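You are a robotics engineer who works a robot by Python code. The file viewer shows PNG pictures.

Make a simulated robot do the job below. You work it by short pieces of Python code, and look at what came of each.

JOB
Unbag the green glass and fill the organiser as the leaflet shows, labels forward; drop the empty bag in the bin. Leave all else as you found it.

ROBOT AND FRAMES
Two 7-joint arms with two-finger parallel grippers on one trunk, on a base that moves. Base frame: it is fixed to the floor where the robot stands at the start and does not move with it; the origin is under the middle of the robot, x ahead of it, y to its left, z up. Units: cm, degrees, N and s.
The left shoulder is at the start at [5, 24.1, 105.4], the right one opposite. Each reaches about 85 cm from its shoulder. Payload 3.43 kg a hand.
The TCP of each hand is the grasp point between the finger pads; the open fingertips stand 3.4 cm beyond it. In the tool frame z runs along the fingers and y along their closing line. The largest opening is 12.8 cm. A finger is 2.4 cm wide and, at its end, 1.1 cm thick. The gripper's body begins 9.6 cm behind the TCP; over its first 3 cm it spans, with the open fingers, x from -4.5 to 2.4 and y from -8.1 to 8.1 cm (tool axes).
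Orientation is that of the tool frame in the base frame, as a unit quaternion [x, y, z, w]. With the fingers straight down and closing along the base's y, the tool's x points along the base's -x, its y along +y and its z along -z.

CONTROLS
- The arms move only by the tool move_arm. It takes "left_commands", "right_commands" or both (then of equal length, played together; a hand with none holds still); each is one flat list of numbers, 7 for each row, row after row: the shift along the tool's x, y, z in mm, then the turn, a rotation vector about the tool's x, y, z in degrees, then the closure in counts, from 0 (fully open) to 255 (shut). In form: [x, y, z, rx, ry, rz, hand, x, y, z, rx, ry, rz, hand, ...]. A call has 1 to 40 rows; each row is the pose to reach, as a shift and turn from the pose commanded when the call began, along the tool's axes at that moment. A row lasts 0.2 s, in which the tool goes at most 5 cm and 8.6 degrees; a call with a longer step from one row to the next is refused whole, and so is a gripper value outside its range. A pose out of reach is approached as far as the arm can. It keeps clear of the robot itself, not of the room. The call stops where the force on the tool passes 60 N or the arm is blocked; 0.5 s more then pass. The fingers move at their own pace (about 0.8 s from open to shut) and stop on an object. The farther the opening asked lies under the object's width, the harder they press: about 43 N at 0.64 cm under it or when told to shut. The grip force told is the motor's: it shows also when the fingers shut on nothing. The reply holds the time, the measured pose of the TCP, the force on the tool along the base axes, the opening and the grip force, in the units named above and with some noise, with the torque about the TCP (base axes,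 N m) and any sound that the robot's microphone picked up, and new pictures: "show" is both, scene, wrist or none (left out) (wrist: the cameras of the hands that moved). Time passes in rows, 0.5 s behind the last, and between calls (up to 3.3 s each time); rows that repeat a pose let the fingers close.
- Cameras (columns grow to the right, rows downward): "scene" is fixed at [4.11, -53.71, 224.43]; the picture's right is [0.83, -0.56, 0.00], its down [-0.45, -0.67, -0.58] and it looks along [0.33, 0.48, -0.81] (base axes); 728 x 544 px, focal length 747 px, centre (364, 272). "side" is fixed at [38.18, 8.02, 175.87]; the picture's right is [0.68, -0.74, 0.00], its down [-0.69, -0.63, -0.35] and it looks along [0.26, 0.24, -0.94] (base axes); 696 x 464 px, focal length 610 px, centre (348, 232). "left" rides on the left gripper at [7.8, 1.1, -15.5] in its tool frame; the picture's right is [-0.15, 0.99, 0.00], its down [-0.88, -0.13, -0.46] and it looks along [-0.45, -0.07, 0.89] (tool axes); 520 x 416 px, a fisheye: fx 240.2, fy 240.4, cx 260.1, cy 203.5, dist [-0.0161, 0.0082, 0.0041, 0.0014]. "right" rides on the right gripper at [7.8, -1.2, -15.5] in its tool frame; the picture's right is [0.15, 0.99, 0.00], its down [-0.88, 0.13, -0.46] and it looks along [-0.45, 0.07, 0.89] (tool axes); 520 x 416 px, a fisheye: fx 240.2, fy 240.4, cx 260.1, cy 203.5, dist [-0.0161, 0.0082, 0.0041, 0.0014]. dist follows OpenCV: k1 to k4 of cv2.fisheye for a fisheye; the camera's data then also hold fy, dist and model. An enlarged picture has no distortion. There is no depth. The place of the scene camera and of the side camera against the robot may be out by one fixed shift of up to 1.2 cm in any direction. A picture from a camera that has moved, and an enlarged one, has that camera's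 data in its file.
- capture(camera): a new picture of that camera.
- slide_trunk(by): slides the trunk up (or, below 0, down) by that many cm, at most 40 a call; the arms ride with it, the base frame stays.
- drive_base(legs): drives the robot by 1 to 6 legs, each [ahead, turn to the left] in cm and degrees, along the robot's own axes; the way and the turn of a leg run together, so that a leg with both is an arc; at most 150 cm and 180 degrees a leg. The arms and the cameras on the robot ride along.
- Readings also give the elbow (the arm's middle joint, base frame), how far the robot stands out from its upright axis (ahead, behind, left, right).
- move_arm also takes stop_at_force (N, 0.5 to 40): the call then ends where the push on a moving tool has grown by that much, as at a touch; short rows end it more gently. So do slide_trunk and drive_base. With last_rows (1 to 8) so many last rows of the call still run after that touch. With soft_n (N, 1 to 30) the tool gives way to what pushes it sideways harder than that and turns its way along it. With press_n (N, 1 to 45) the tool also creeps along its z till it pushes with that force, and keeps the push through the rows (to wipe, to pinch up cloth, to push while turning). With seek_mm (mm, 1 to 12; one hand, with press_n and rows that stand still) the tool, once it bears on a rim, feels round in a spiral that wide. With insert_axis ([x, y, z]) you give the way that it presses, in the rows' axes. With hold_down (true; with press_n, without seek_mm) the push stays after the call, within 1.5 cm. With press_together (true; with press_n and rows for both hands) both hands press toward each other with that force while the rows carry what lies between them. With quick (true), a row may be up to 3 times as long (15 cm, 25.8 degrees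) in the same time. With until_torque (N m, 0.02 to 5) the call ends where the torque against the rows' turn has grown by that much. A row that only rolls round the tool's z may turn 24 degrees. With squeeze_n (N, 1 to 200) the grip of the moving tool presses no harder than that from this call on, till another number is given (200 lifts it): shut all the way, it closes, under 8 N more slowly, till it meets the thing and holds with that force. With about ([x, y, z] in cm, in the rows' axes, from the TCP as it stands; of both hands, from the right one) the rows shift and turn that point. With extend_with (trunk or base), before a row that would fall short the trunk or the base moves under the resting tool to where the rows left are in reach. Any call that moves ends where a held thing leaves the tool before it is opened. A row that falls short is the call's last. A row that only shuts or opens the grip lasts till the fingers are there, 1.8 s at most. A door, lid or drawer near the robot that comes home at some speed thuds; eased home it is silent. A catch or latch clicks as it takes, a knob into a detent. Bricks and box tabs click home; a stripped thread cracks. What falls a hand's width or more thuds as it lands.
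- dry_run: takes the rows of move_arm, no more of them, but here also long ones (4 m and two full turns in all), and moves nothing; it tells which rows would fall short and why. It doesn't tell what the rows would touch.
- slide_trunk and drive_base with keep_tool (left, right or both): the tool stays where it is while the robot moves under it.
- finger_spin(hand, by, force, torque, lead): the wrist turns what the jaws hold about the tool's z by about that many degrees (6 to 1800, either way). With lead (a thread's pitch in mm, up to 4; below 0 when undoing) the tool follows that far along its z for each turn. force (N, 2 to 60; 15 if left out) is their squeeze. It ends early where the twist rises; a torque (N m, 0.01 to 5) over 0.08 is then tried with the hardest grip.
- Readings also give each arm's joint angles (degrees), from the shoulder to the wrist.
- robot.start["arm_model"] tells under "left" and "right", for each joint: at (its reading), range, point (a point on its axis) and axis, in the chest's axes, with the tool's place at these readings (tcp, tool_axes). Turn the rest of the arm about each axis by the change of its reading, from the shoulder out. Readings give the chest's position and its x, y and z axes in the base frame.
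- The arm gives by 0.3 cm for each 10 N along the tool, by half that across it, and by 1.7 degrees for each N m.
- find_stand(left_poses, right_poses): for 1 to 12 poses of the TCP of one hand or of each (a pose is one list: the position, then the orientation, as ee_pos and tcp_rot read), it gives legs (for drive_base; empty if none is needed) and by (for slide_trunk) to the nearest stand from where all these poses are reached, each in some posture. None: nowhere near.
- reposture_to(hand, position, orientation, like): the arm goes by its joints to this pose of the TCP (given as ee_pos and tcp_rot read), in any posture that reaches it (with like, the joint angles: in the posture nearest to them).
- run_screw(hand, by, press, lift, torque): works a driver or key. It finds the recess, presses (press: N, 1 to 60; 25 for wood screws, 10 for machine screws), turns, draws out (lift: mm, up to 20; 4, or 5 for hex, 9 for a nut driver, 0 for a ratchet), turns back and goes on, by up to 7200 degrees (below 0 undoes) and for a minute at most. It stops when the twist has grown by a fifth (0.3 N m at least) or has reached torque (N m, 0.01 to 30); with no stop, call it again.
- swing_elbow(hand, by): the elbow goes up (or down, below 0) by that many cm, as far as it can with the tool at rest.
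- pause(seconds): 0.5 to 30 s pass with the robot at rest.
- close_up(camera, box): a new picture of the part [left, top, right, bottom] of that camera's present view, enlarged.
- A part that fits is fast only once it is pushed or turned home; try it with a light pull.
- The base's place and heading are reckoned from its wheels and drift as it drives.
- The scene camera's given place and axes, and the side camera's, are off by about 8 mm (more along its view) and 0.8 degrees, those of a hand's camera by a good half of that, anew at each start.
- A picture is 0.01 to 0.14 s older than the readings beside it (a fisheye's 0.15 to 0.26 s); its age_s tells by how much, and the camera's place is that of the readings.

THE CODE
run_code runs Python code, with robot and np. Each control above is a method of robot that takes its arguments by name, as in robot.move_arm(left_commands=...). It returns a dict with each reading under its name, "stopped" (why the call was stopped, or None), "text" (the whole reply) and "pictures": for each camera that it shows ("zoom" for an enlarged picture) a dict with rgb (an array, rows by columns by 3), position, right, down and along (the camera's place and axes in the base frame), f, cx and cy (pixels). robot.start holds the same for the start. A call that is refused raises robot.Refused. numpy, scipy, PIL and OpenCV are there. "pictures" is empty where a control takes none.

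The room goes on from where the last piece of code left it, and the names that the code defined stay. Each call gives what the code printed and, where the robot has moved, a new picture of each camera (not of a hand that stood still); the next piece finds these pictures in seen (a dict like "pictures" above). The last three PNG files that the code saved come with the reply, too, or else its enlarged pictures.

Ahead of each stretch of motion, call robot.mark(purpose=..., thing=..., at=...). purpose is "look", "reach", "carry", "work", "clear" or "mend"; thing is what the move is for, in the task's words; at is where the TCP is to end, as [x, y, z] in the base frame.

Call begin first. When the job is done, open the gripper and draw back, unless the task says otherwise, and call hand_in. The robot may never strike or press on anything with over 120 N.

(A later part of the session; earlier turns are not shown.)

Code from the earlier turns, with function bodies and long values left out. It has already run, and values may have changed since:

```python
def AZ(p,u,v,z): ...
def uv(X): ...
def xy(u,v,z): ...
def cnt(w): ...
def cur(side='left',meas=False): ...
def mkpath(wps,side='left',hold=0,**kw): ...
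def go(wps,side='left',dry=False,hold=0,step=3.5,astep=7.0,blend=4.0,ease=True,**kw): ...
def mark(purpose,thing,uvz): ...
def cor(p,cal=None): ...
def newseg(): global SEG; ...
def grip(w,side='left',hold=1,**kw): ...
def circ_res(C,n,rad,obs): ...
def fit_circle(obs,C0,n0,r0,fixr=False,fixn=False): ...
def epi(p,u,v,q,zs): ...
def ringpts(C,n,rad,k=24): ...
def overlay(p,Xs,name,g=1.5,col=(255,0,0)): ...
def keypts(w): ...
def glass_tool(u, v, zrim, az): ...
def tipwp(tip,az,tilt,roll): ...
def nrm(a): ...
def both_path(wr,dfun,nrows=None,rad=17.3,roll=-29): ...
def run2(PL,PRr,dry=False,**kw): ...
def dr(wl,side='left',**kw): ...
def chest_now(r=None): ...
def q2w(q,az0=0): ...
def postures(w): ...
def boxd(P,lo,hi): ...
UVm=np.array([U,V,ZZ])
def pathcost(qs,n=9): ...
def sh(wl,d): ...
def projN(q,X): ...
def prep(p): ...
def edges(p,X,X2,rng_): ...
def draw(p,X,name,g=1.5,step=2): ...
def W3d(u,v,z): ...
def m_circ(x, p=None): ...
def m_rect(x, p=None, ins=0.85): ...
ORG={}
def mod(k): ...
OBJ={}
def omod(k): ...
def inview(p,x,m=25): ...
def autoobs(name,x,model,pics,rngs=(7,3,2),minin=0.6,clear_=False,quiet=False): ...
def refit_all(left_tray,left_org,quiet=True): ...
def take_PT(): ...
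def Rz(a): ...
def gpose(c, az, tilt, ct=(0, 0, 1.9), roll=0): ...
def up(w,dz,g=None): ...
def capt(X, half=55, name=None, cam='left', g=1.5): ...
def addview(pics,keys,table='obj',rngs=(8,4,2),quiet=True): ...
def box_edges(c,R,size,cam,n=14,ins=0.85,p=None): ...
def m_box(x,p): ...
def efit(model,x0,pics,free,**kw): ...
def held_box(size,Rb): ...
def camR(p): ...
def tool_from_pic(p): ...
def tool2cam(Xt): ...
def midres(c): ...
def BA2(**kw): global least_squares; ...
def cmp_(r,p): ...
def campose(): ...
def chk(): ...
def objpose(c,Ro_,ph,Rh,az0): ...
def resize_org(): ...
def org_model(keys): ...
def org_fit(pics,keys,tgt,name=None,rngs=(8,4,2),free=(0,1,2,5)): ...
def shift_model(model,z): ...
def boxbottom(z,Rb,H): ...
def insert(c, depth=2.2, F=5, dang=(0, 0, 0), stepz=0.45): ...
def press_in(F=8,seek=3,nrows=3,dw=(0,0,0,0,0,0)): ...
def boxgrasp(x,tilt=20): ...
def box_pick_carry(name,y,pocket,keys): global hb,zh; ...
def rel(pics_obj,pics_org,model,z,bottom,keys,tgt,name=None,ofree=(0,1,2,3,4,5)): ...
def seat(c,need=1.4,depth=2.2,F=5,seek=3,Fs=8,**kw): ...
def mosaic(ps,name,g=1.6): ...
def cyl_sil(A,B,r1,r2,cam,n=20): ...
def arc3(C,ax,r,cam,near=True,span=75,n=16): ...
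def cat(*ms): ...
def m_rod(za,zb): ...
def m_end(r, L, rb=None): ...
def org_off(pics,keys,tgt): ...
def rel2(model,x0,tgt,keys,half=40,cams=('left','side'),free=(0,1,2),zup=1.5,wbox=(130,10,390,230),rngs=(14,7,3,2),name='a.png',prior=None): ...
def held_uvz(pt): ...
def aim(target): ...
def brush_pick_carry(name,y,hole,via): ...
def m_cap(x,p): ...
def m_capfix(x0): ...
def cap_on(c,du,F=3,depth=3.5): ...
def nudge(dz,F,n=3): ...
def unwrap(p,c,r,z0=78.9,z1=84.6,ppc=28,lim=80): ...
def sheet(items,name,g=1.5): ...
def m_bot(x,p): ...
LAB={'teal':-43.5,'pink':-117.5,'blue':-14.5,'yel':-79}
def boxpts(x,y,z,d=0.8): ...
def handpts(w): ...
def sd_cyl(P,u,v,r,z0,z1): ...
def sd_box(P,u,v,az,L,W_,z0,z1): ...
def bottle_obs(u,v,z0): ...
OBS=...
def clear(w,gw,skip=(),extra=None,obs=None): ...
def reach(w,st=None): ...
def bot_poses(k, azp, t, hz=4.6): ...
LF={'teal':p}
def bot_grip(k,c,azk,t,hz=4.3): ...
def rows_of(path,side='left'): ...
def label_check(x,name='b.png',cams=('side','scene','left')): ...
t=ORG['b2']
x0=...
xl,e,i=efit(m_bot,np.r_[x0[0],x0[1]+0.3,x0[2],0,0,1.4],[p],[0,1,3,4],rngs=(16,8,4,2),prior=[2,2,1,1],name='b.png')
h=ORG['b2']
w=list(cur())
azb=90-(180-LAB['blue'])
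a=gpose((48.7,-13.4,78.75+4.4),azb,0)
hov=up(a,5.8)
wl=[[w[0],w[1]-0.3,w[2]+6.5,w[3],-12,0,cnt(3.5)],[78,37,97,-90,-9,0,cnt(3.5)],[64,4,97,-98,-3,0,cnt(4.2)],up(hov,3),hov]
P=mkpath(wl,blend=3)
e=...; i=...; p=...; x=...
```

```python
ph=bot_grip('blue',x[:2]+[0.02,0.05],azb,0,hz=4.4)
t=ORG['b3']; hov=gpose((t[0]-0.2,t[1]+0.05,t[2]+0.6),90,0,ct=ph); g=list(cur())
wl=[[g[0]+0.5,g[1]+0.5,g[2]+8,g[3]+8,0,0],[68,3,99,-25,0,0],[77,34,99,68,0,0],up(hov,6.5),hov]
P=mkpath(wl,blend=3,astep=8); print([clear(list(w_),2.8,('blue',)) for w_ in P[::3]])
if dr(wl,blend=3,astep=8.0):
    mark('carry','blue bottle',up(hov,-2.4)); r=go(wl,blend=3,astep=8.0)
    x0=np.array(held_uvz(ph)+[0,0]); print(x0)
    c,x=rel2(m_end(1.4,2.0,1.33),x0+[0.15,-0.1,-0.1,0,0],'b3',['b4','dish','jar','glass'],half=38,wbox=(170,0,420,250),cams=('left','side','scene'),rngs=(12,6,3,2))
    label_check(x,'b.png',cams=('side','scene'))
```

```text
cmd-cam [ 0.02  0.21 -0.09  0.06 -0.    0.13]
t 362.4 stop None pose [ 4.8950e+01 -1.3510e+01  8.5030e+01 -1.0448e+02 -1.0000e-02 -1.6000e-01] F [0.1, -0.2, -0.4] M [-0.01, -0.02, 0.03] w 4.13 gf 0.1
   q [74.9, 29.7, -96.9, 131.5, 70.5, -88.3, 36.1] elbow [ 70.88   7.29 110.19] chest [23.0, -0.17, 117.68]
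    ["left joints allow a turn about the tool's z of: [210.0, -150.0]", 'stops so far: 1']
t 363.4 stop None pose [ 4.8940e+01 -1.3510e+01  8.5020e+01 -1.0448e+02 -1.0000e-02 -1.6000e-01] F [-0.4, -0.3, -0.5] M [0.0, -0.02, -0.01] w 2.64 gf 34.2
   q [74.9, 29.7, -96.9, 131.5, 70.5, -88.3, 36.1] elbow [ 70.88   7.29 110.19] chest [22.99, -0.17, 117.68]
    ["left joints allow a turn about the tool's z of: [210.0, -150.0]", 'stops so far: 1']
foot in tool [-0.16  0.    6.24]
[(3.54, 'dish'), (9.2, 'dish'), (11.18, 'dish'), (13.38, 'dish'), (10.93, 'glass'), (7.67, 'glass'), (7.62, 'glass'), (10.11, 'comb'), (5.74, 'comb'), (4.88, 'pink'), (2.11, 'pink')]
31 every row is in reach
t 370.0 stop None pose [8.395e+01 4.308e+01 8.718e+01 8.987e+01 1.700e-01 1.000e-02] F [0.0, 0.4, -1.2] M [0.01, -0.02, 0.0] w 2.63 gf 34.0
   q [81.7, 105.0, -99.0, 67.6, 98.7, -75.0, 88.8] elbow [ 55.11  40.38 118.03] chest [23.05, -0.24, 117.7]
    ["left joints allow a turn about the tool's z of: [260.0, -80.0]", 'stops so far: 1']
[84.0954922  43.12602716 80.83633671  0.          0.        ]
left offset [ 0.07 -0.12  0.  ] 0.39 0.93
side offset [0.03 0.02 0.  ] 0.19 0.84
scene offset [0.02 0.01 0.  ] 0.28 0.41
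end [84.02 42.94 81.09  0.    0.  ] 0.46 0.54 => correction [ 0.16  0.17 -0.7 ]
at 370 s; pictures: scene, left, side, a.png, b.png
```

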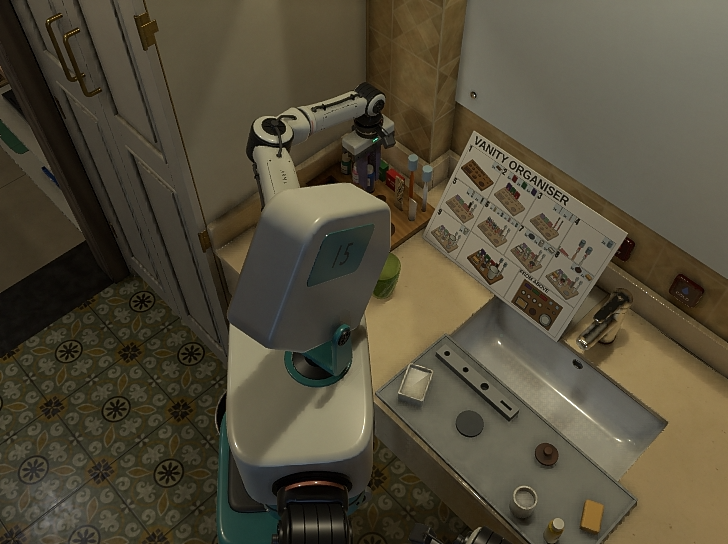

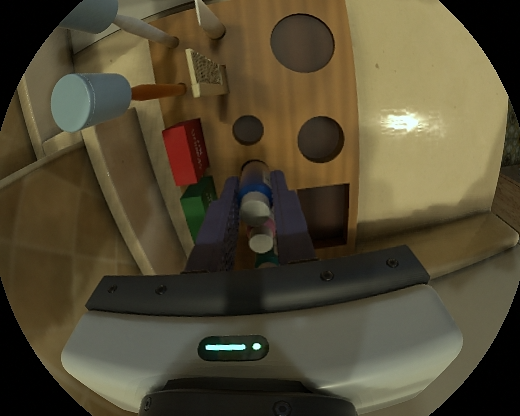

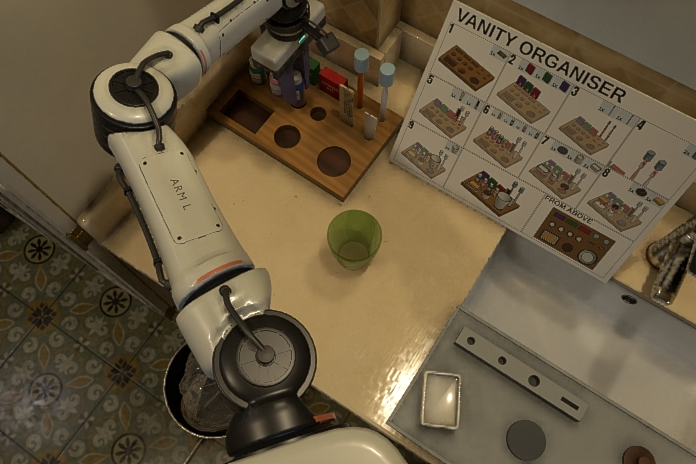

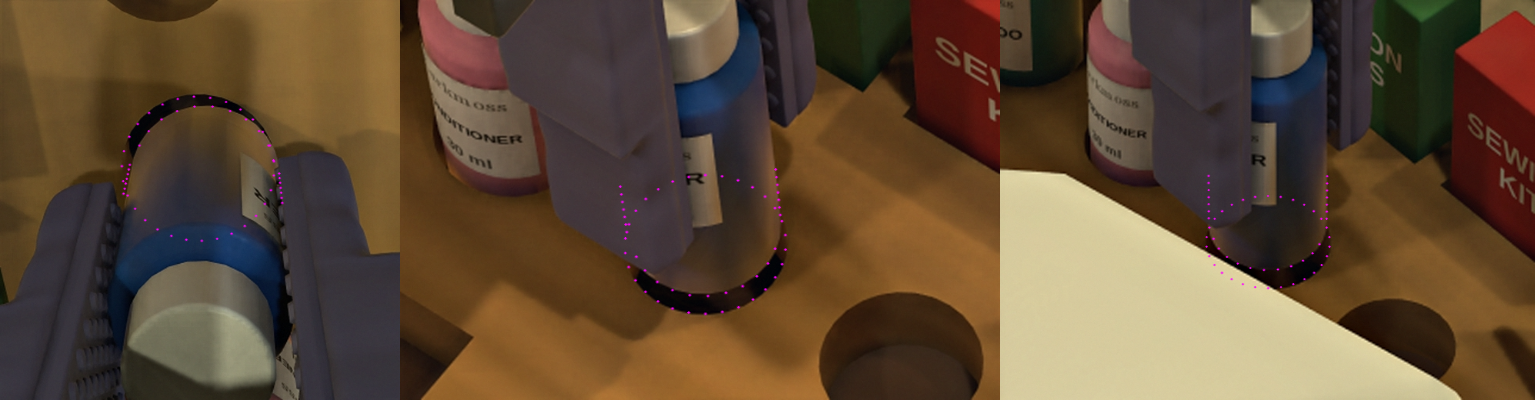

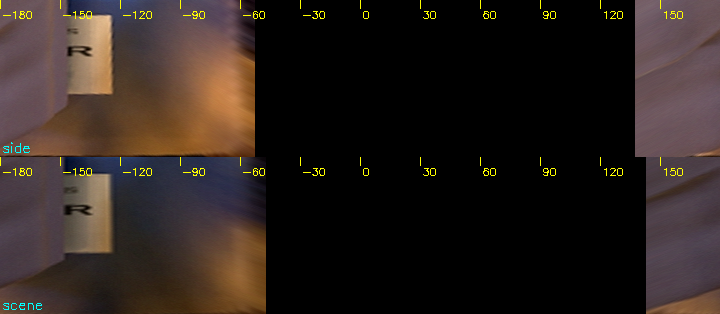

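```python
d=seat(np.array([0.14,0.15,-0.62]),need=1.4,depth=2.3,F=4,seek=2,Fs=7,dang=(1,0,0))
ps=capt(xy(t[0],t[1],83),40,'b.png',cam='side')
h=ORG['b3']; OBS['blue']=bottle_obs(h[0],h[1],78.6); OBS['yel']=bottle_obs(50.9,-45.35,78.75); OBJ['yel'][:2]=[50.9,-45.35]; ST=(22.75,-3.55,-37.4,117.7)
for hz in (4.4,5.2):
  for t_ in (6,9,12,15,18):
    for azp in (100,108,116,124,132):
        a,b=bot_poses('yel',azp,t_,hz); ra=reach(a)
        if ra[1]>=6: print(hz,t_,azp,clear(a,4.2,('yel',)),clear(b,3.4,('yel','org')),clear(b,3.4,('yel','org','boxes')),ra)
```

```text
resync; dev 0.39 cm 0.3 deg
t 372.5 stop stopped in row 9 (left hand): the force on the tool changed by as much as was asked; the commanded pose now lies on the row's line, as far along as the tool got pose [84.04 43.08 84.69 91.18  0.15  0.17] F [0.2, 0.8, 1.2] M [0.0, 0.03, 0.04] w 2.63 gf 34.1
   q [80.6, 103.3, -103.4, 65.8, 101.6, -70.3, 89.1] elbow [ 55.99  40.01 117.93] chest [23.04, -0.26, 117.69]
    ["left joints allow a turn about the tool's z of: [260.0, -80.0]", 'stops so far: 1', "stopped in row 9 (left hand): the force on the tool changed by as much as was asked; the commanded pose now lies on the row's line, as far along as the tool got"]
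below the rim by 1.69
depth 1.69
4.4 6 124 (2.65, 'jar') (0.74, 'boxes') (0.89, 'blue') (np.float64(57.9), 6, [85, -19, -104, 45, 99, -73, -34])
4.4 6 132 (2.78, 'tray') (0.51, 'blue') (0.51, 'blue') (np.float64(57.6), 7, [85, -19, -104, 47, 98, -72, -25])
4.4 9 108 (2.02, 'jar') (0.65, 'boxes') (0.84, 'brushes') (np.float64(58.2), 7, [85, -19, -104, 43, 103, -72, -54])
4.4 9 116 (2.22, 'jar') (0.62, 'boxes') (0.69, 'brushes') (np.float64(57.7), 8, [85, -17, -104, 46, 102, -71, -44])
4.4 9 124 (2.54, 'jar') (0.66, 'boxes') (0.71, 'brushes') (np.float64(57.2), 9, [85, -16, -104, 49, 100, -70, -34])
4.4 9 132 (2.73, 'tray') (0.44, 'blue') (0.44, 'blue') (np.float64(56.8), 9, [85, -16, -104, 51, 99, -69, -24])
4.4 12 100 (1.84, 'jar') (-0.13, 'brushes') (-0.13, 'brushes') (np.float64(58.7), 7, [84, -18, -104, 40, 107, -72, -66])
4.4 12 108 (1.9, 'jar') (0.24, 'brushes') (0.24, 'brushes') (np.float64(57.9), 9, [85, -16, -104, 45, 106, -70, -55])
4.4 12 116 (2.09, 'jar') (0.24, 'brushes') (0.24, 'brushes') (np.float64(57.2), 10, [85, -15, -104, 49, 104, -68, -45])
4.4 12 124 (2.4, 'jar') (0.24, 'brushes') (0.24, 'brushes') (np.float64(56.6), 11, [85, -14, -104, 52, 101, -67, -34])
4.4 12 132 (2.68, 'tray') (0.24, 'brushes') (0.24, 'brushes') (np.float64(56.0), 11, [86, -13, -104, 55, 99, -66, -24])
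4.4 15 100 (1.74, 'jar') (-0.73, 'brushes') (-0.73, 'brushes') (np.float64(58.6), 9, [84, -17, -104, 41, 110, -71, -68])
4.4 15 108 (1.78, 'jar') (-0.14, 'brushes') (-0.14, 'brushes') (np.float64(57.7), 11, [85, -14, -104, 46, 108, -68, -57])
4.4 15 116 (1.95, 'jar') (-0.09, 'brushes') (-0.09, 'brushes') (np.float64(56.8), 12, [85, -13, -104, 51, 106, -66, -46])
4.4 15 124 (2.25, 'jar') (-0.09, 'brushes') (-0.09, 'brushes') (np.float64(56.0), 12, [85, -11, -104, 55, 103, -64, -35])
4.4 15 132 (2.64, 'tray') (-0.09, 'brushes') (-0.09, 'brushes') (np.float64(55.2), 13, [86, -10, -104, 58, 100, -62, -24])
4.4 18 100 (1.64, 'jar') (-1.01, 'brushes') (-1.01, 'brushes') (np.float64(58.5), 10, [84, -15, -105, 41, 113, -70, -70])
4.4 18 108 (1.66, 'jar') (-0.71, 'brushes') (-0.71, 'brushes') (np.float64(57.5), 12, [84, -13, -104, 47, 111, -66, -59])
4.4 18 116 (1.82, 'jar') (-0.33, 'brushes') (-0.33, 'brushes') (np.float64(56.4), 13, [85, -10, -104, 53, 108, -63, -47])
4.4 18 124 (2.11, 'jar') (-0.32, 'brushes') (-0.32, 'brushes') (np.float64(55.4), 13, [85, -9, -105, 57, 104, -61, -35])
4.4 18 132 (2.52, 'jar') (-0.32, 'brushes') (-0.32, 'brushes') (np.float64(54.5), 13, [85, -7, -105, 61, 100, -59, -24])
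5.2 6 116 (2.41, 'jar') (1.2, 'blue') (1.2, 'blue') (np.float64(58.1), 6, [86, -20, -104, 44, 100, -74, -43])
5.2 6 124 (2.72, 'jar') (0.89, 'blue') (0.89, 'blue') (np.float64(57.8), 7, [86, -19, -104, 46, 99, -73, -34])
5.2 6 132 (3.1, 'jar') (0.51, 'blue') (0.51, 'blue') (np.float64(57.5), 7, [86, -18, -104, 47, 98, -73, -25])
5.2 9 100 (2.06, 'jar') (0.61, 'brushes') (0.61, 'brushes') (np.float64(58.7), 6, [85, -20, -104, 40, 105, -74, -64])
5.2 9 108 (2.17, 'jar') (1.12, 'boxes') (1.14, 'brushes') (np.float64(58.1), 8, [86, -18, -104, 44, 103, -73, -54])
5.2 9 116 (2.39, 'jar') (1.1, 'boxes') (1.13, 'blue') (np.float64(57.6), 8, [86, -17, -104, 47, 102, -72, -44])
5.2 9 124 (2.7, 'jar') (0.82, 'blue') (0.82, 'blue') (np.float64(57.1), 9, [86, -16, -104, 49, 100, -70, -34])
5.2 9 132 (3.07, 'jar') (0.44, 'blue') (0.44, 'blue') (np.float64(56.7), 10, [86, -15, -104, 52, 99, -70, -24])
5.2 12 100 (2.05, 'jar') (0.07, 'brushes') (0.07, 'brushes') (np.float64(58.5), 8, [85, -18, -104, 41, 107, -73, -65])
5.2 12 108 (2.16, 'jar') (0.48, 'brushes') (0.48, 'brushes') (np.float64(57.8), 9, [85, -16, -104, 45, 106, -71, -55])
5.2 12 116 (2.37, 'jar') (0.97, 'brushes') (0.97, 'brushes') (np.float64(57.1), 10, [86, -15, -104, 49, 104, -69, -44])
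5.2 12 124 (2.67, 'jar') (0.75, 'blue') (0.75, 'blue') (np.float64(56.5), 11, [86, -13, -104, 53, 102, -67, -34])
5.2 12 132 (3.03, 'jar') (0.38, 'blue') (0.38, 'blue') (np.float64(55.9), 11, [86, -12, -104, 55, 99, -66, -23])
5.2 15 100 (2.04, 'jar') (-0.48, 'brushes') (-0.48, 'brushes') (np.float64(58.4), 9, [85, -17, -104, 42, 110, -72, -67])
5.2 15 108 (2.14, 'jar') (-0.14, 'brushes') (-0.14, 'brushes') (np.float64(57.5), 11, [85, -14, -104, 47, 108, -69, -56])
5.2 15 116 (2.34, 'jar') (0.37, 'brushes') (0.37, 'brushes') (np.float64(56.7), 12, [86, -12, -104, 52, 106, -66, -45])
5.2 15 124 (2.62, 'jar') (0.5, 'brushes') (0.5, 'brushes') (np.float64(55.9), 12, [86, -11, -104, 55, 103, -64, -34])
5.2 15 132 (2.98, 'jar') (0.32, 'blue') (0.32, 'blue') (np.float64(55.1), 13, [86, -10, -104, 59, 100, -63, -23])
5.2 18 100 (2.03, 'jar') (-0.99, 'brushes') (-0.99, 'brushes') (np.float64(58.4), 10, [85, -15, -104, 42, 113, -71, -69])
5.2 18 108 (2.11, 'jar') (-0.45, 'brushes') (-0.45, 'brushes') (np.float64(57.3), 12, [85, -12, -104, 48, 111, -67, -58])
5.2 18 116 (2.29, 'jar') (-0.19, 'brushes') (-0.19, 'brushes') (np.float64(56.3), 13, [86, -10, -104, 53, 108, -64, -47])
5.2 18 124 (2.57, 'jar') (0.08, 'brushes') (0.08, 'brushes') (np.float64(55.3), 13, [86, -8, -104, 58, 104, -61, -35])
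5.2 18 132 (2.92, 'jar') (0.07, 'comb') (0.07, 'comb') (np.float64(54.4), 14, [86, -7, -104, 62, 100, -59, -23])
at 372 s; pictures: scene, left, side, b.png
```

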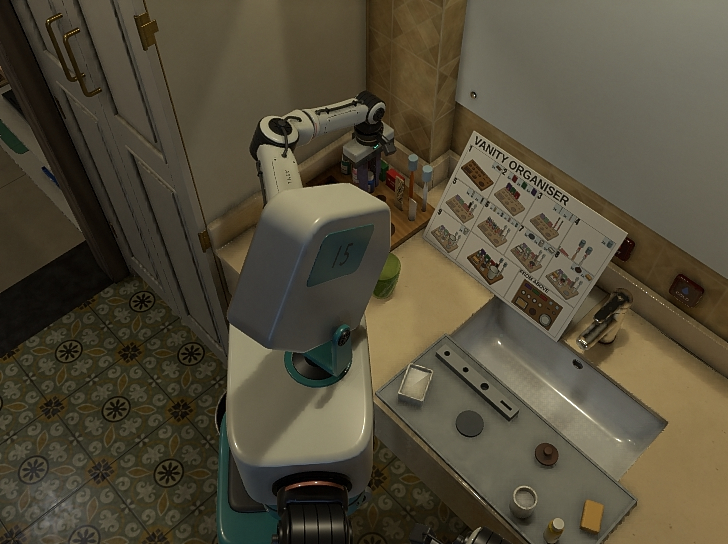

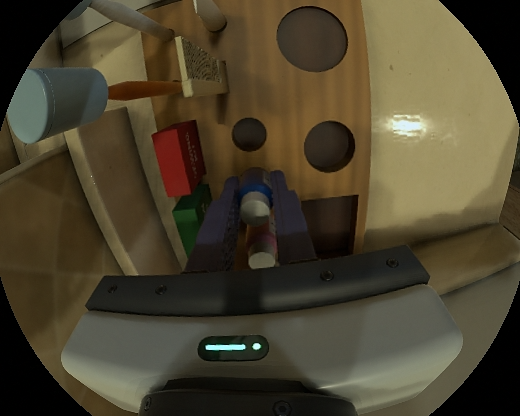

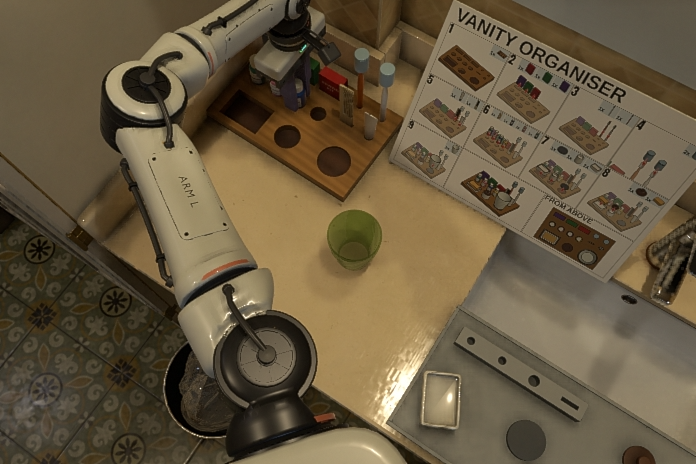

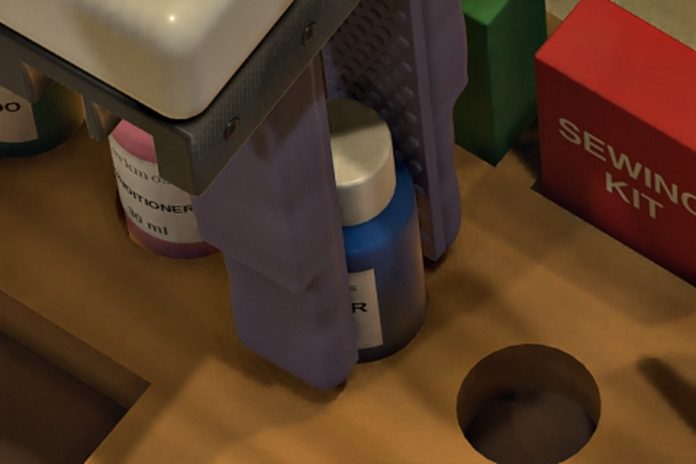

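```python
w=list(cur()); a,b=bot_poses('yel',116,9,5.1); hov=up(a,5.2); print(np.round(a,1))
wl=[[w[0],w[1]-0.2,w[2]+7.5,w[3],0,0,cnt(3.5)],[77,34,98,65,2,0,cnt(3.5)],[66,-8,98,-50,6,0,cnt(4.2)],[53,-40,95,-135,9,0],hov]
P=mkpath(wl,blend=3,astep=8.3); print([clear(list(w_),3.6,('yel','blue')) for w_ in P[::3]])
if dr(wl,blend=3,astep=8.3):
    mark('clear','blue bottle',wl[0]); r=grip(3.5,hold=2)
    mark('reach','yellow bottle',a); r=go(wl,blend=3,astep=8.3)
    p=capt(xy(50.9,-45.35,83),42); x,e,i=efit(m_bot,np.array([50.9,-45.35,78.75,0,0,1.4]),[p],[0,1],rngs=(24,12,4,2),name='a.png'); print(x,e,i)
    q=capt(xy(86,45,84),80,'b.png',cam='side'); chk()
    LF['soap2']=capt(xy(59.7,-48.2,80),40,'c.png'); LF['jar2']=capt(xy(51,-37.8,82),45)
```

```text
[  51.1  -45.2   85.7 -143.     9.     0. ]
[(1.58, 'boxes'), (4.54, 'comb'), (6.07, 'comb'), (7.94, 'glass'), (6.48, 'glass'), (8.89, 'glass'), (14.1, 'rack'), (13.72, 'rack'), (12.83, 'rack'), (9.82, 'jar'), (7.16, 'jar'), (4.43, 'jar')]
34 every row is in reach
t 373.2 stop None pose [84.12 43.01 84.73 91.18  0.15  0.17] F [0.1, -0.4, -0.2] M [-0.02, 0.01, -0.01] w 3.54 gf 0.0
   q [80.6, 103.1, -103.4, 65.7, 101.6, -70.4, 89.2] elbow [ 55.92  39.99 117.95] chest [23.04, -0.24, 117.7]
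    ["left joints allow a turn about the tool's z of: [260.0, -80.0]", 'stops so far: 1']
t 380.6 stop None pose [ 5.1250e+01 -4.4930e+01  9.1150e+01 -1.4301e+02  9.2000e+00 -1.0000e-02] F [0.0, 0.3, 0.1] M [-0.02, 0.0, -0.02] w 4.24 gf 0.0
   q [81.7, -14.7, -82.6, 49.6, 83.9, -85.1, -42.0] elbow [ 58.43 -12.98 113.8 ] chest [23.08, -0.18, 117.81]
    ["left joints allow a turn about the tool's z of: [130.0, -210.0]", 'stops so far: 1']
[ 50.98365263 -45.28075556  78.75         0.           0.
   1.4       ] 0.46 0.67
cam-derived [ 5.133e+01 -4.513e+01  9.115e+01 -1.431e+02  9.170e+00  4.000e-02] minus cmd [ 0.2   0.04  0.22 -0.1   0.17  0.04]
at 381 s; pictures: scene, left, side, a.png, b.png, c.png
```

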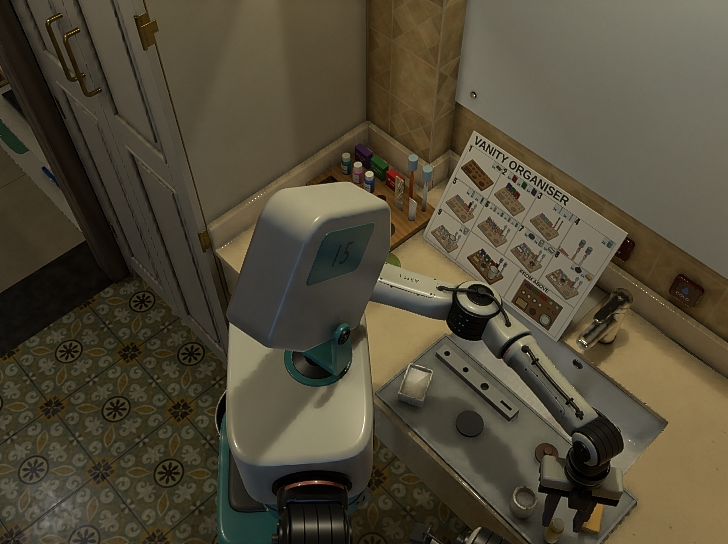

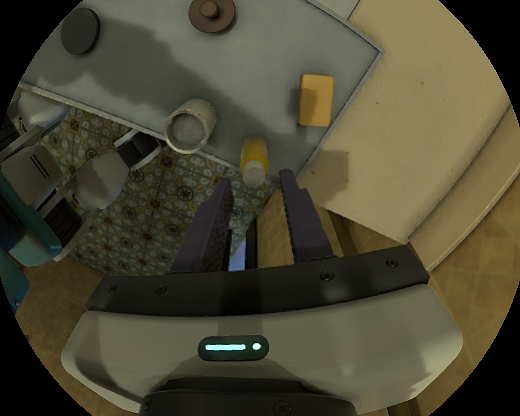

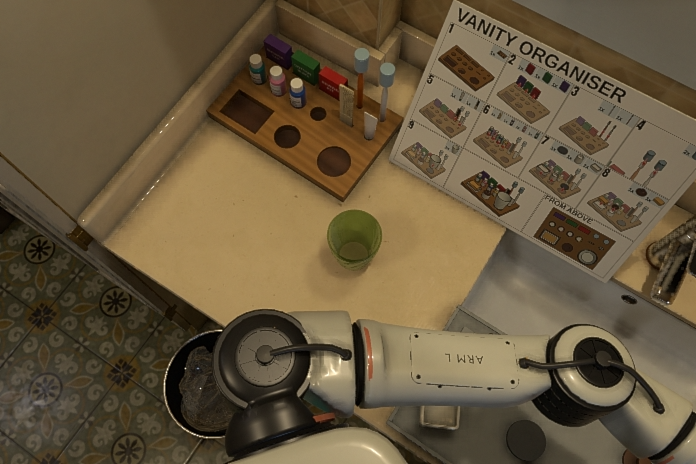

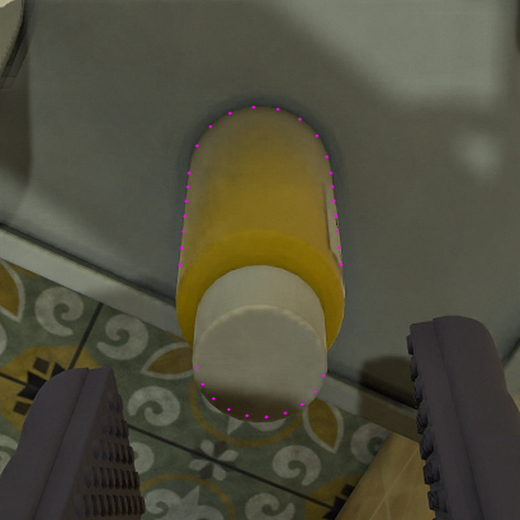

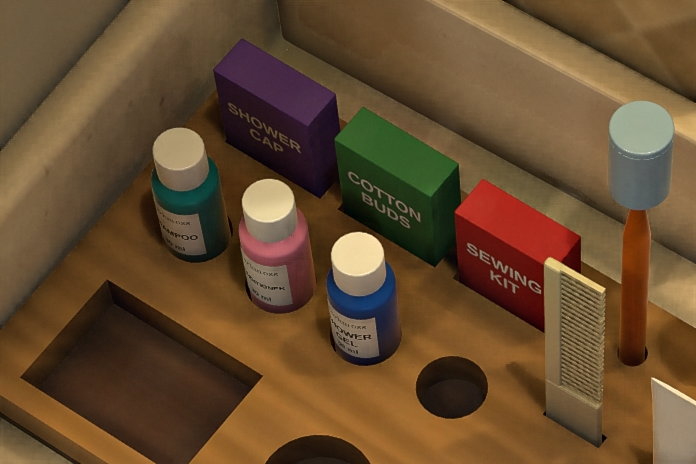

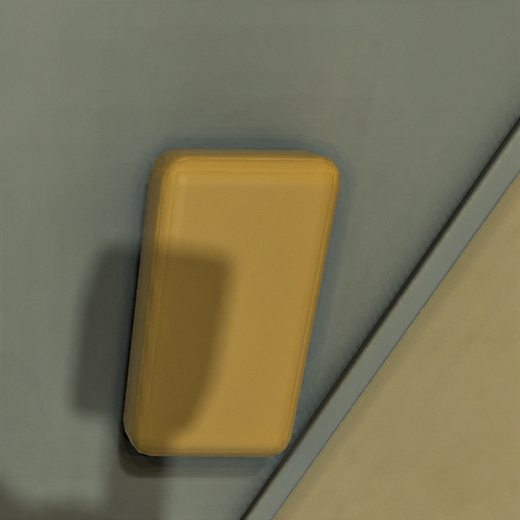

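```python
ph=bot_grip('yel',x[:2]+[-0.03,-0.02],-143,9,hz=5.1)
t=ORG['b4']; hov=gpose((t[0]-0.08,t[1]+0.05,t[2]+0.6),116,9,ct=ph); g=list(cur())
wl=[[g[0]+0.6,g[1],g[2]+8,g[3]+8,9,0],[66,-8,99,-40,9,0],[77,33,99.5,85,9,0],[hov[0],hov[1],hov[2]+7,114,9,0],hov]
P=mkpath(wl,blend=3,astep=8.3); print([clear(list(w_),2.8,('yel',)) for w_ in P[::3]])
if dr(wl,blend=3,astep=8.3):
    mark('carry','yellow bottle',up(hov,-2.4)); r=go(wl,blend=3,astep=8.3)
    x0=np.array(held_uvz(ph)+[0,0]); print(x0)
    c,x=rel2(m_end(1.4,2.0,1.33),x0+[0,-0.1,0.05,0,0],'b4',['jar','glass'],half=38,wbox=(220,0,450,230),cams=('left','side','scene'),rngs=(12,6,3,2))
    label_check(x,'b.png',cams=('side','scene'))
    q=capt(xy(88,35,95),45,'c.png',cam='scene')
```

```text
cmd-cam [-0.2  -0.04 -0.22  0.1  -0.17 -0.04]
t 381.9 stop None pose [ 5.0910e+01 -4.5120e+01  8.5720e+01 -1.4311e+02  9.3100e+00  3.0000e-02] F [-0.2, 0.0, -1.5] M [-0.02, -0.03, 0.01] w 4.24 gf 0.1
   q [77.0, -16.0, -86.6, 46.5, 82.6, -79.8, -43.7] elbow [ 57.52 -12.78 111.22] chest [23.07, -0.19, 117.81]
    ["left joints allow a turn about the tool's z of: [120.0, -210.0]", 'stops so far: 1']
t 382.9 stop None pose [ 5.0930e+01 -4.5120e+01  8.5720e+01 -1.4301e+02  9.2000e+00 -1.0000e-02] F [-0.8, 0.0, 0.9] M [-0.01, 0.0, 0.0] w 2.65 gf 33.2
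   q [77.0, -15.9, -86.6, 46.6, 82.5, -79.8, -43.7] elbow [ 57.52 -12.78 111.22] chest [23.08, -0.18, 117.81]
    ["left joints allow a turn about the tool's z of: [120.0, -210.0]", 'stops so far: 1']
foot in tool [1.   0.   6.88]
[(2.95, 'jar'), (6.44, 'jar'), (8.24, 'jar'), (12.75, 'rack'), (14.1, 'rack'), (15.09, 'rack'), (12.47, 'glass'), (8.2, 'glass'), (7.76, 'glass'), (9.92, 'glass'), (6.05, 'comb'), (3.41, 'comb'), (0.92, 'blue')]
37 every row is in reach
t 390.8 stop None pose [ 84.01  38.73  88.07 116.16   9.03  -0.34] F [0.4, -0.8, 0.2] M [-0.01, -0.02, -0.03] w 2.65 gf 33.5
   q [74.4, 101.2, -90.4, 76.2, 89.8, -81.2, 129.3] elbow [ 57.23  39.54 118.76] chest [23.15, -0.26, 117.58]
    ["left joints allow a turn about the tool's z of: [300.0, -40.0]", 'stops so far: 1']
[84.00957102 38.77524825 80.97840262  0.          0.        ]
left offset [-0.05 -0.04  0.  ] 0.13 0.91
side offset [0.03 0.01 0.  ] 0.14 0.82
scene offset [ 0.11 -0.09  0.  ] 0.33 0.33
end [84.07 38.71 81.12  0.    0.  ] 0.5 0.43 => correction [ 0.09 -0.   -0.72]
at 391 s; pictures: scene, left, side, a.png, b.png, c.png
```

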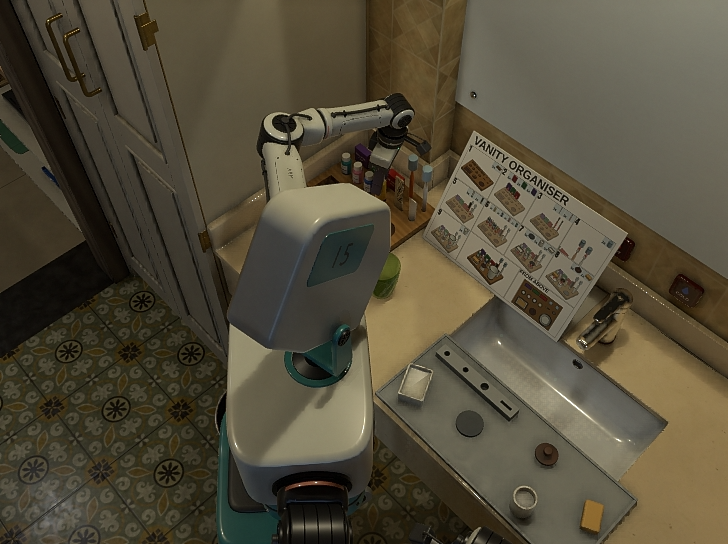

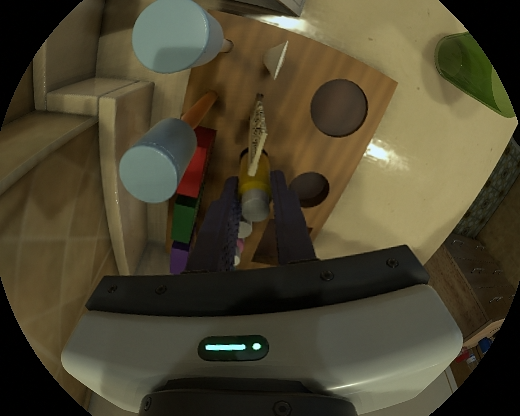

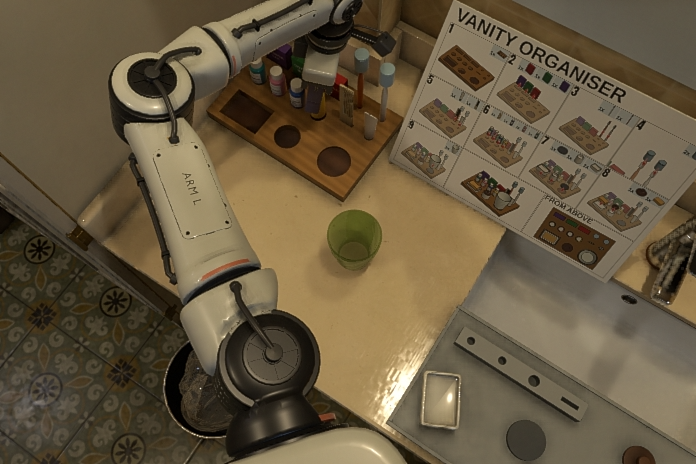

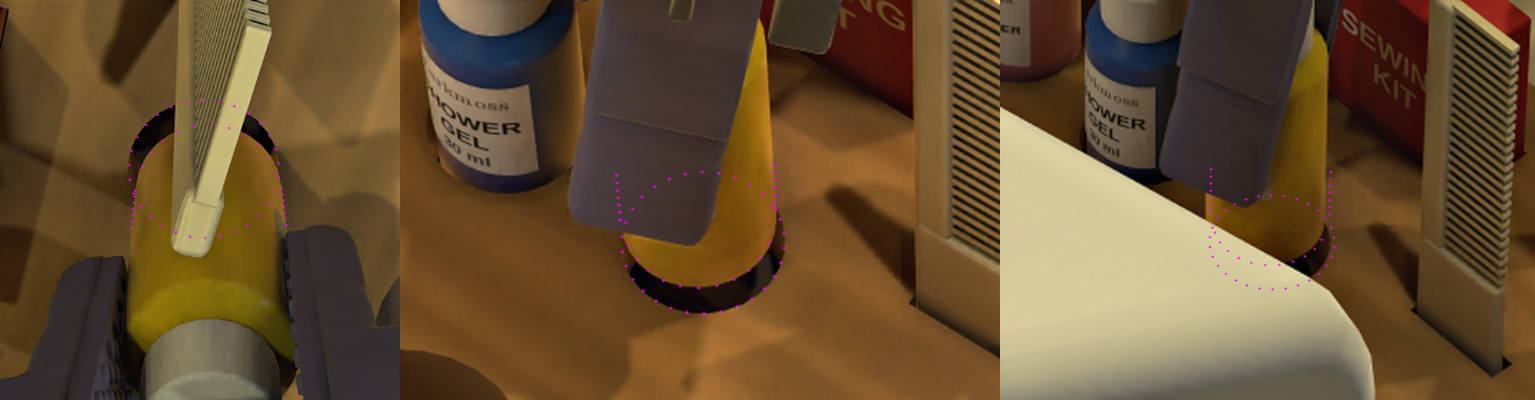

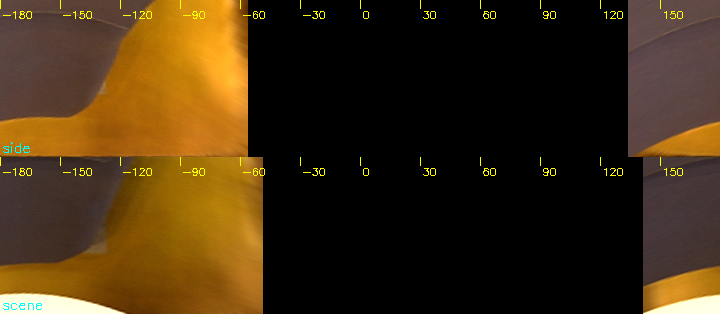

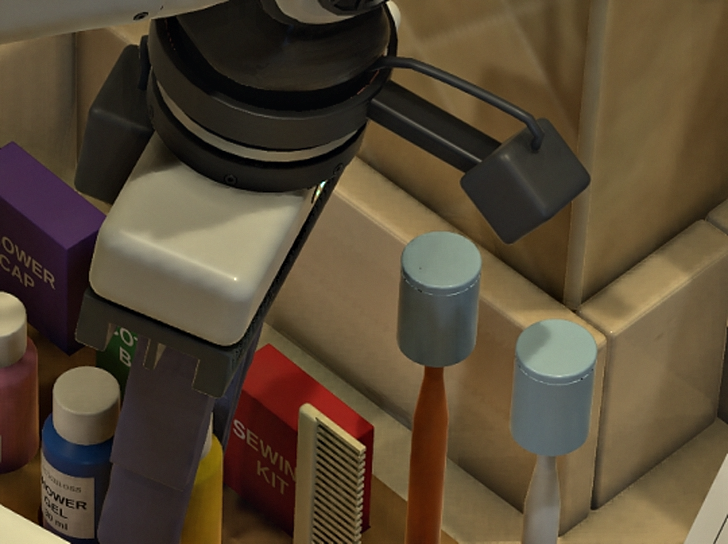

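```python
d=seat(np.array([0.09,0.0,-0.68]),need=1.4,depth=2.3,F=4,seek=2,Fs=7,dang=(3,0,0))
ps=capt(xy(t[0],t[1],83),40,'b.png',cam='side')
h=ORG['b4']; OBS['yel']=bottle_obs(h[0],h[1],78.6)
PK=capt(xy(77.6,38,80),70,'a.png',cam='side'); PL=capt(xy(77.9,31,80),45,'c.png')
```

```text
resync; dev 0.62 cm 0.1 deg
t 393.2 stop stopped in row 9 (left hand): the force on the tool changed by as much as was asked; the commanded pose now lies on the row's line, as far along as the tool got pose [ 84.12  38.74  85.58 119.01   9.04  -0.12] F [0.0, 0.1, -0.1] M [-0.04, 0.0, -0.03] w 2.65 gf 33.9
   q [72.4, 99.3, -93.3, 73.9, 91.9, -77.0, 131.6] elbow [ 57.89  38.92 118.11] chest [23.14, -0.27, 117.57]
    ["left joints allow a turn about the tool's z of: [300.0, -40.0]", 'stops so far: 1', "stopped in row 9 (left hand): the force on the tool changed by as much as was asked; the commanded pose now lies on the row's line, as far along as the tool got"]
below the rim by 1.80
depth 1.80
at 393 s; pictures: scene, left, side, b.png, a.png, c.png
```

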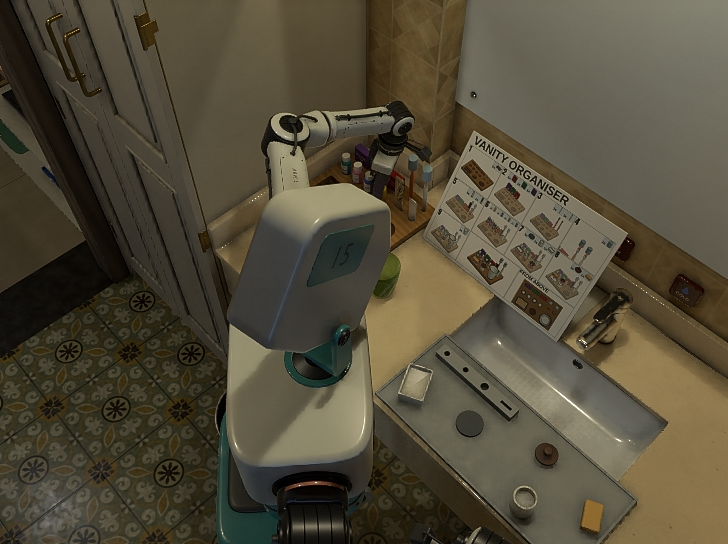

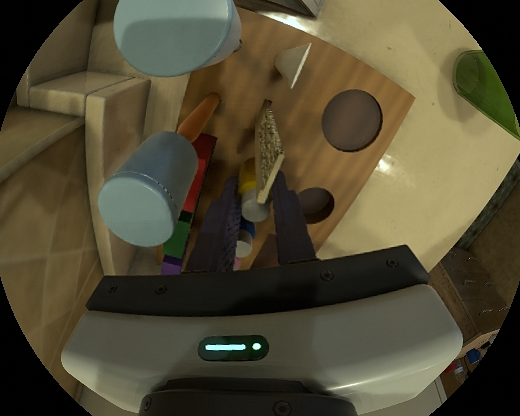

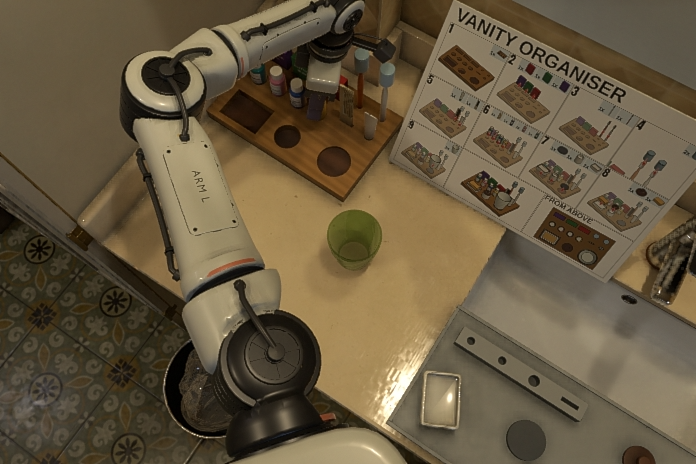

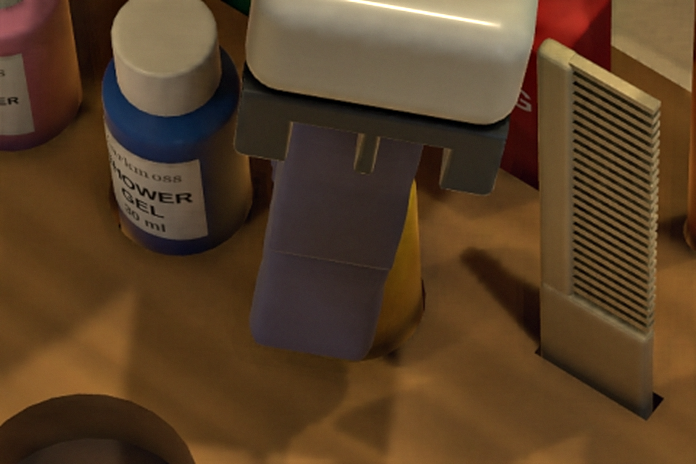

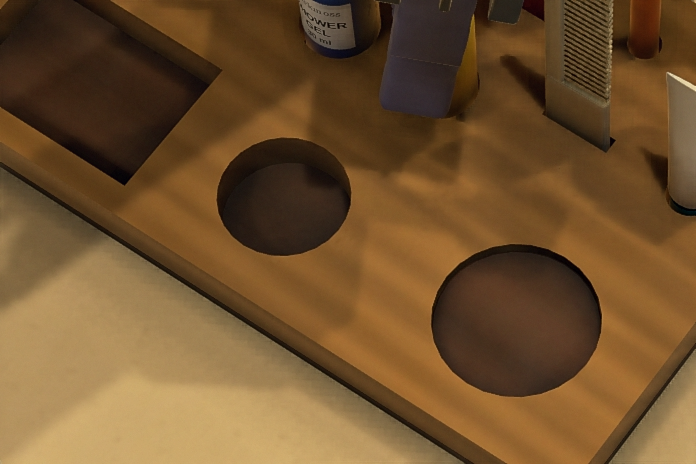

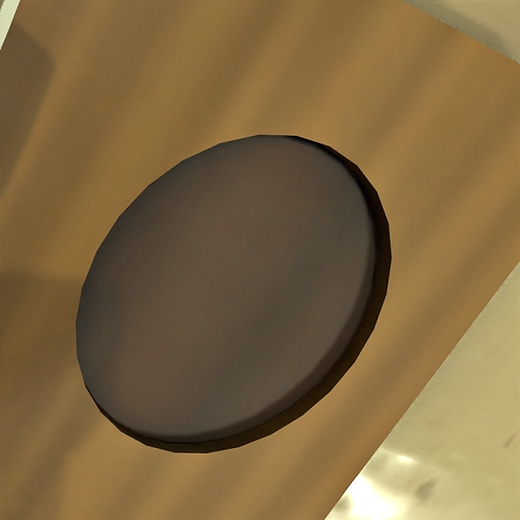

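```python
def floor_z(p,k,px):
    o=ORG[k]; f=lambda z:np.hypot(*(uv(AZ(p,*px,z))[:2]-o[:2]))-o[3]
    return [(z,round(float(f(z)),2)) for z in (80.4,80.0,79.8,79.6,79.2,78.8,78.6,78.4)]
print('glass',floor_z(PK,'glass',(520,252)),floor_z(PK,'glass',(520,244)))
print('jar',floor_z(PK,'jar',(290,162)),floor_z(PK,'jar',(290,138)))
print('glass L',floor_z(PL,'glass',(330,375)),floor_z(PL,'glass',(345,385)))
D_=capt(xy(77.3,49.5,80),40,'a.png',cam='side',g=2.5)
C1=capt(xy(56.5,-19,79.5),24,cam='scene'); C2=capt(xy(56.5,-19,79.5),30,cam='side'); mosaic([C1,C2,LF['coaster']],'b.png')
D1_=capt(xy(54.6,-5.4,79.5),30,cam='scene'); D2_=capt(xy(54.6,-5.4,79.5),48,cam='side'); mosaic([D1_,D2_],'c.png')
```

```text
glass [(80.4, -0.27), (80.0, -0.06), (79.8, 0.05), (79.6, 0.16), (79.2, 0.37), (78.8, 0.58), (78.6, 0.69), (78.4, 0.8)] [(80.4, 0.05), (80.0, 0.26), (79.8, 0.36), (79.6, 0.48), (79.2, 0.7), (78.8, 0.91), (78.6, 1.01), (78.4, 1.13)]
jar [(80.4, -0.95), (80.0, -0.72), (79.8, -0.61), (79.6, -0.49), (79.2, -0.27), (78.8, -0.05), (78.6, 0.07), (78.4, 0.18)] [(80.4, 0.03), (80.0, 0.25), (79.8, 0.36), (79.6, 0.49), (79.2, 0.72), (78.8, 0.96), (78.6, 1.07), (78.4, 1.19)]
glass L [(80.4, -0.11), (80.0, 0.15), (79.8, 0.28), (79.6, 0.42), (79.2, 0.68), (78.8, 0.95), (78.6, 1.08), (78.4, 1.21)] [(80.4, 0.31), (80.0, 0.59), (79.8, 0.72), (79.6, 0.86), (79.2, 1.14), (78.8, 1.4), (78.6, 1.55), (78.4, 1.69)]
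at 393 s; pictures: a.png, b.png, c.png
```

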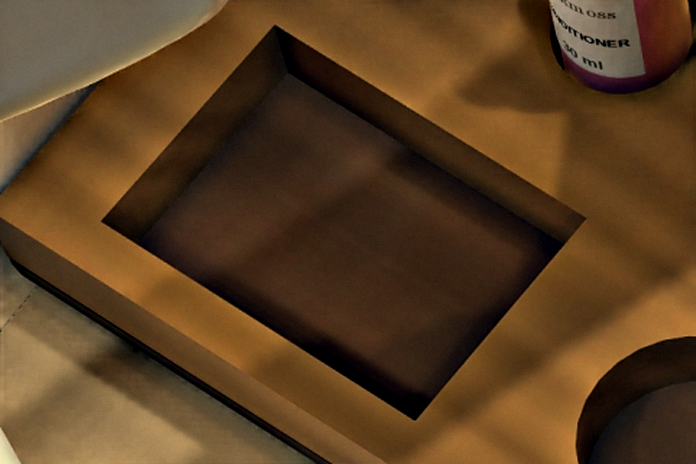

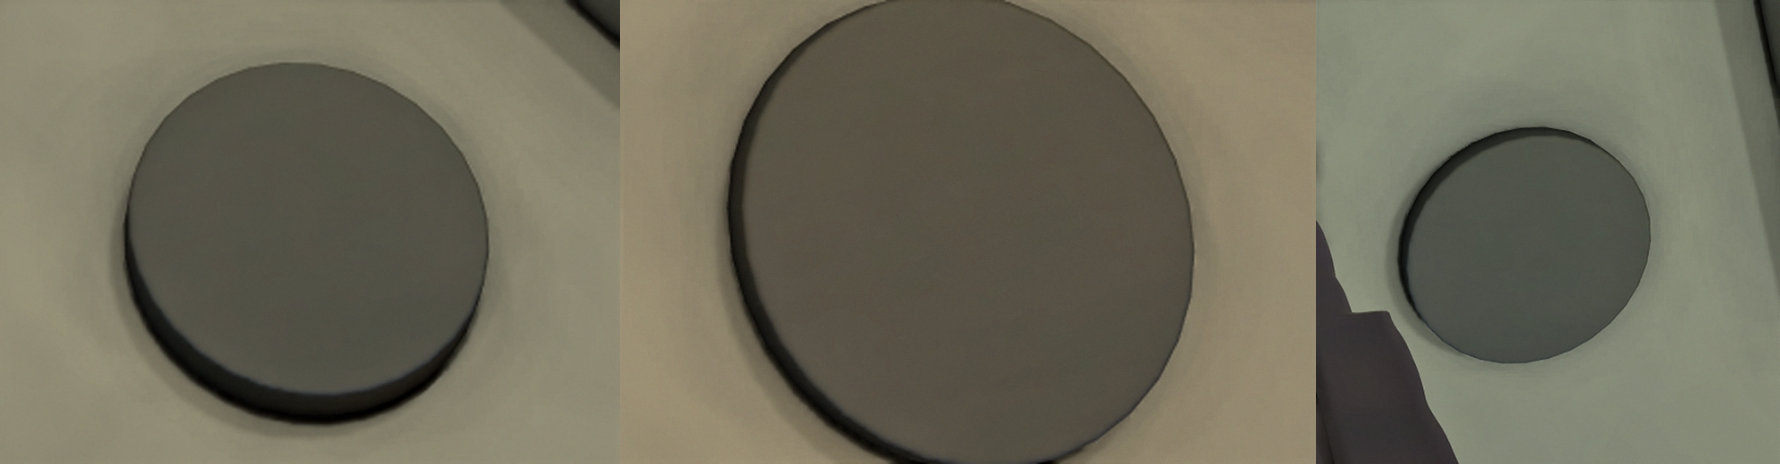

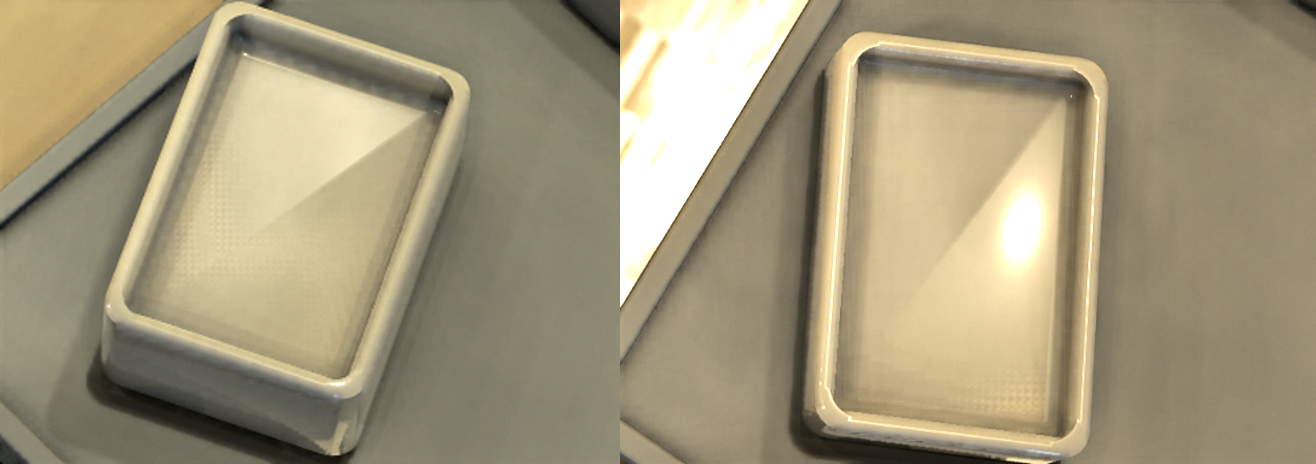

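```python
print('dish pocket',uv(AZ(D_,276,25,80.4)).round(2),[uv(AZ(D_,289,72,z)).round(2) for z in (79.0,78.6)])
def m_disc(x,p):  # u,v,z top,r,h
    C=xy(*x[:3]); cam=cor(p)['position']; ax=np.array([0,0,1.])
    return cat(arc3(C,ax,x[3],cam,near=False,span=85,n=30),arc3(C,ax,x[3]-0.03,cam,near=True,span=60,n=24),arc3(C-ax*x[4],ax,x[3],cam,near=True,span=70,n=24))
xc,e,i=efit(m_disc,np.array([56.5,-18.95,79.65,2.89,0.9]),[C1,C2],[0,1,2,3,4],rngs=(8,4,2)); print('coaster',xc.round(2),e,i)
def m_tub(x,p):  # u,v,z top,az,L,W,h : outer outline of a box with upright walls
    c,s=np.cos(np.radians(x[3])),np.sin(np.radians(x[3])); cam=cor(p)['position']@UVm.T; out=[];out2=[]; k=np.linspace(-0.72,0.72,14)
    for n,(hl,hw) in zip([(c,s),(-c,-s),(-s,c),(s,-c)],[(x[4]/2,x[5]/2)]*2+[(x[5]/2,x[4]/2)]*2):
        n=np.array(n); tv=np.array([-n[1],n[0]]); mid=np.array(x[:2])+n*hl; key=('face',len(out))
        z=x[2]-x[6]+0.1 if (cam[:2]-mid)@n>0 else x[2]-0.08
        P=mid+np.outer(k*hw,tv); out.append(W3d(P[:,0],P[:,1],z)); P=P+0.01*tv; out2.append(W3d(P[:,0],P[:,1],z))
    return np.vstack(out),np.vstack(out2)
xd,e,i=efit(m_tub,np.array([54.6,-5.4,81.2,28,8.0,5.6,2.45]),[D1_,D2_],[0,1,2,3,4,5,6],rngs=(24,12,5,2)); print('dish',xd.round(2),e,i)
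draw(D1_,m_tub(xd,D1_)[0],'a.png',step=1); draw(D2_,m_tub(xd,D2_)[0],'b.png',step=1); draw(C1,m_disc(xc,C1)[0],'c.png',step=1)
```

```text
dish pocket [80.25 53.58 80.4 ] [array([80.09, 53.4 , 79.  ]), array([80.26, 53.6 , 78.6 ])]
coaster [ 56.52 -18.96  79.55   2.91   1.06] 0.52 0.72
dish [54.13 -5.42 81.63 27.43  8.04  5.15  2.79] 0.24 0.7
at 393 s; pictures: a.png, b.png, c.png
```

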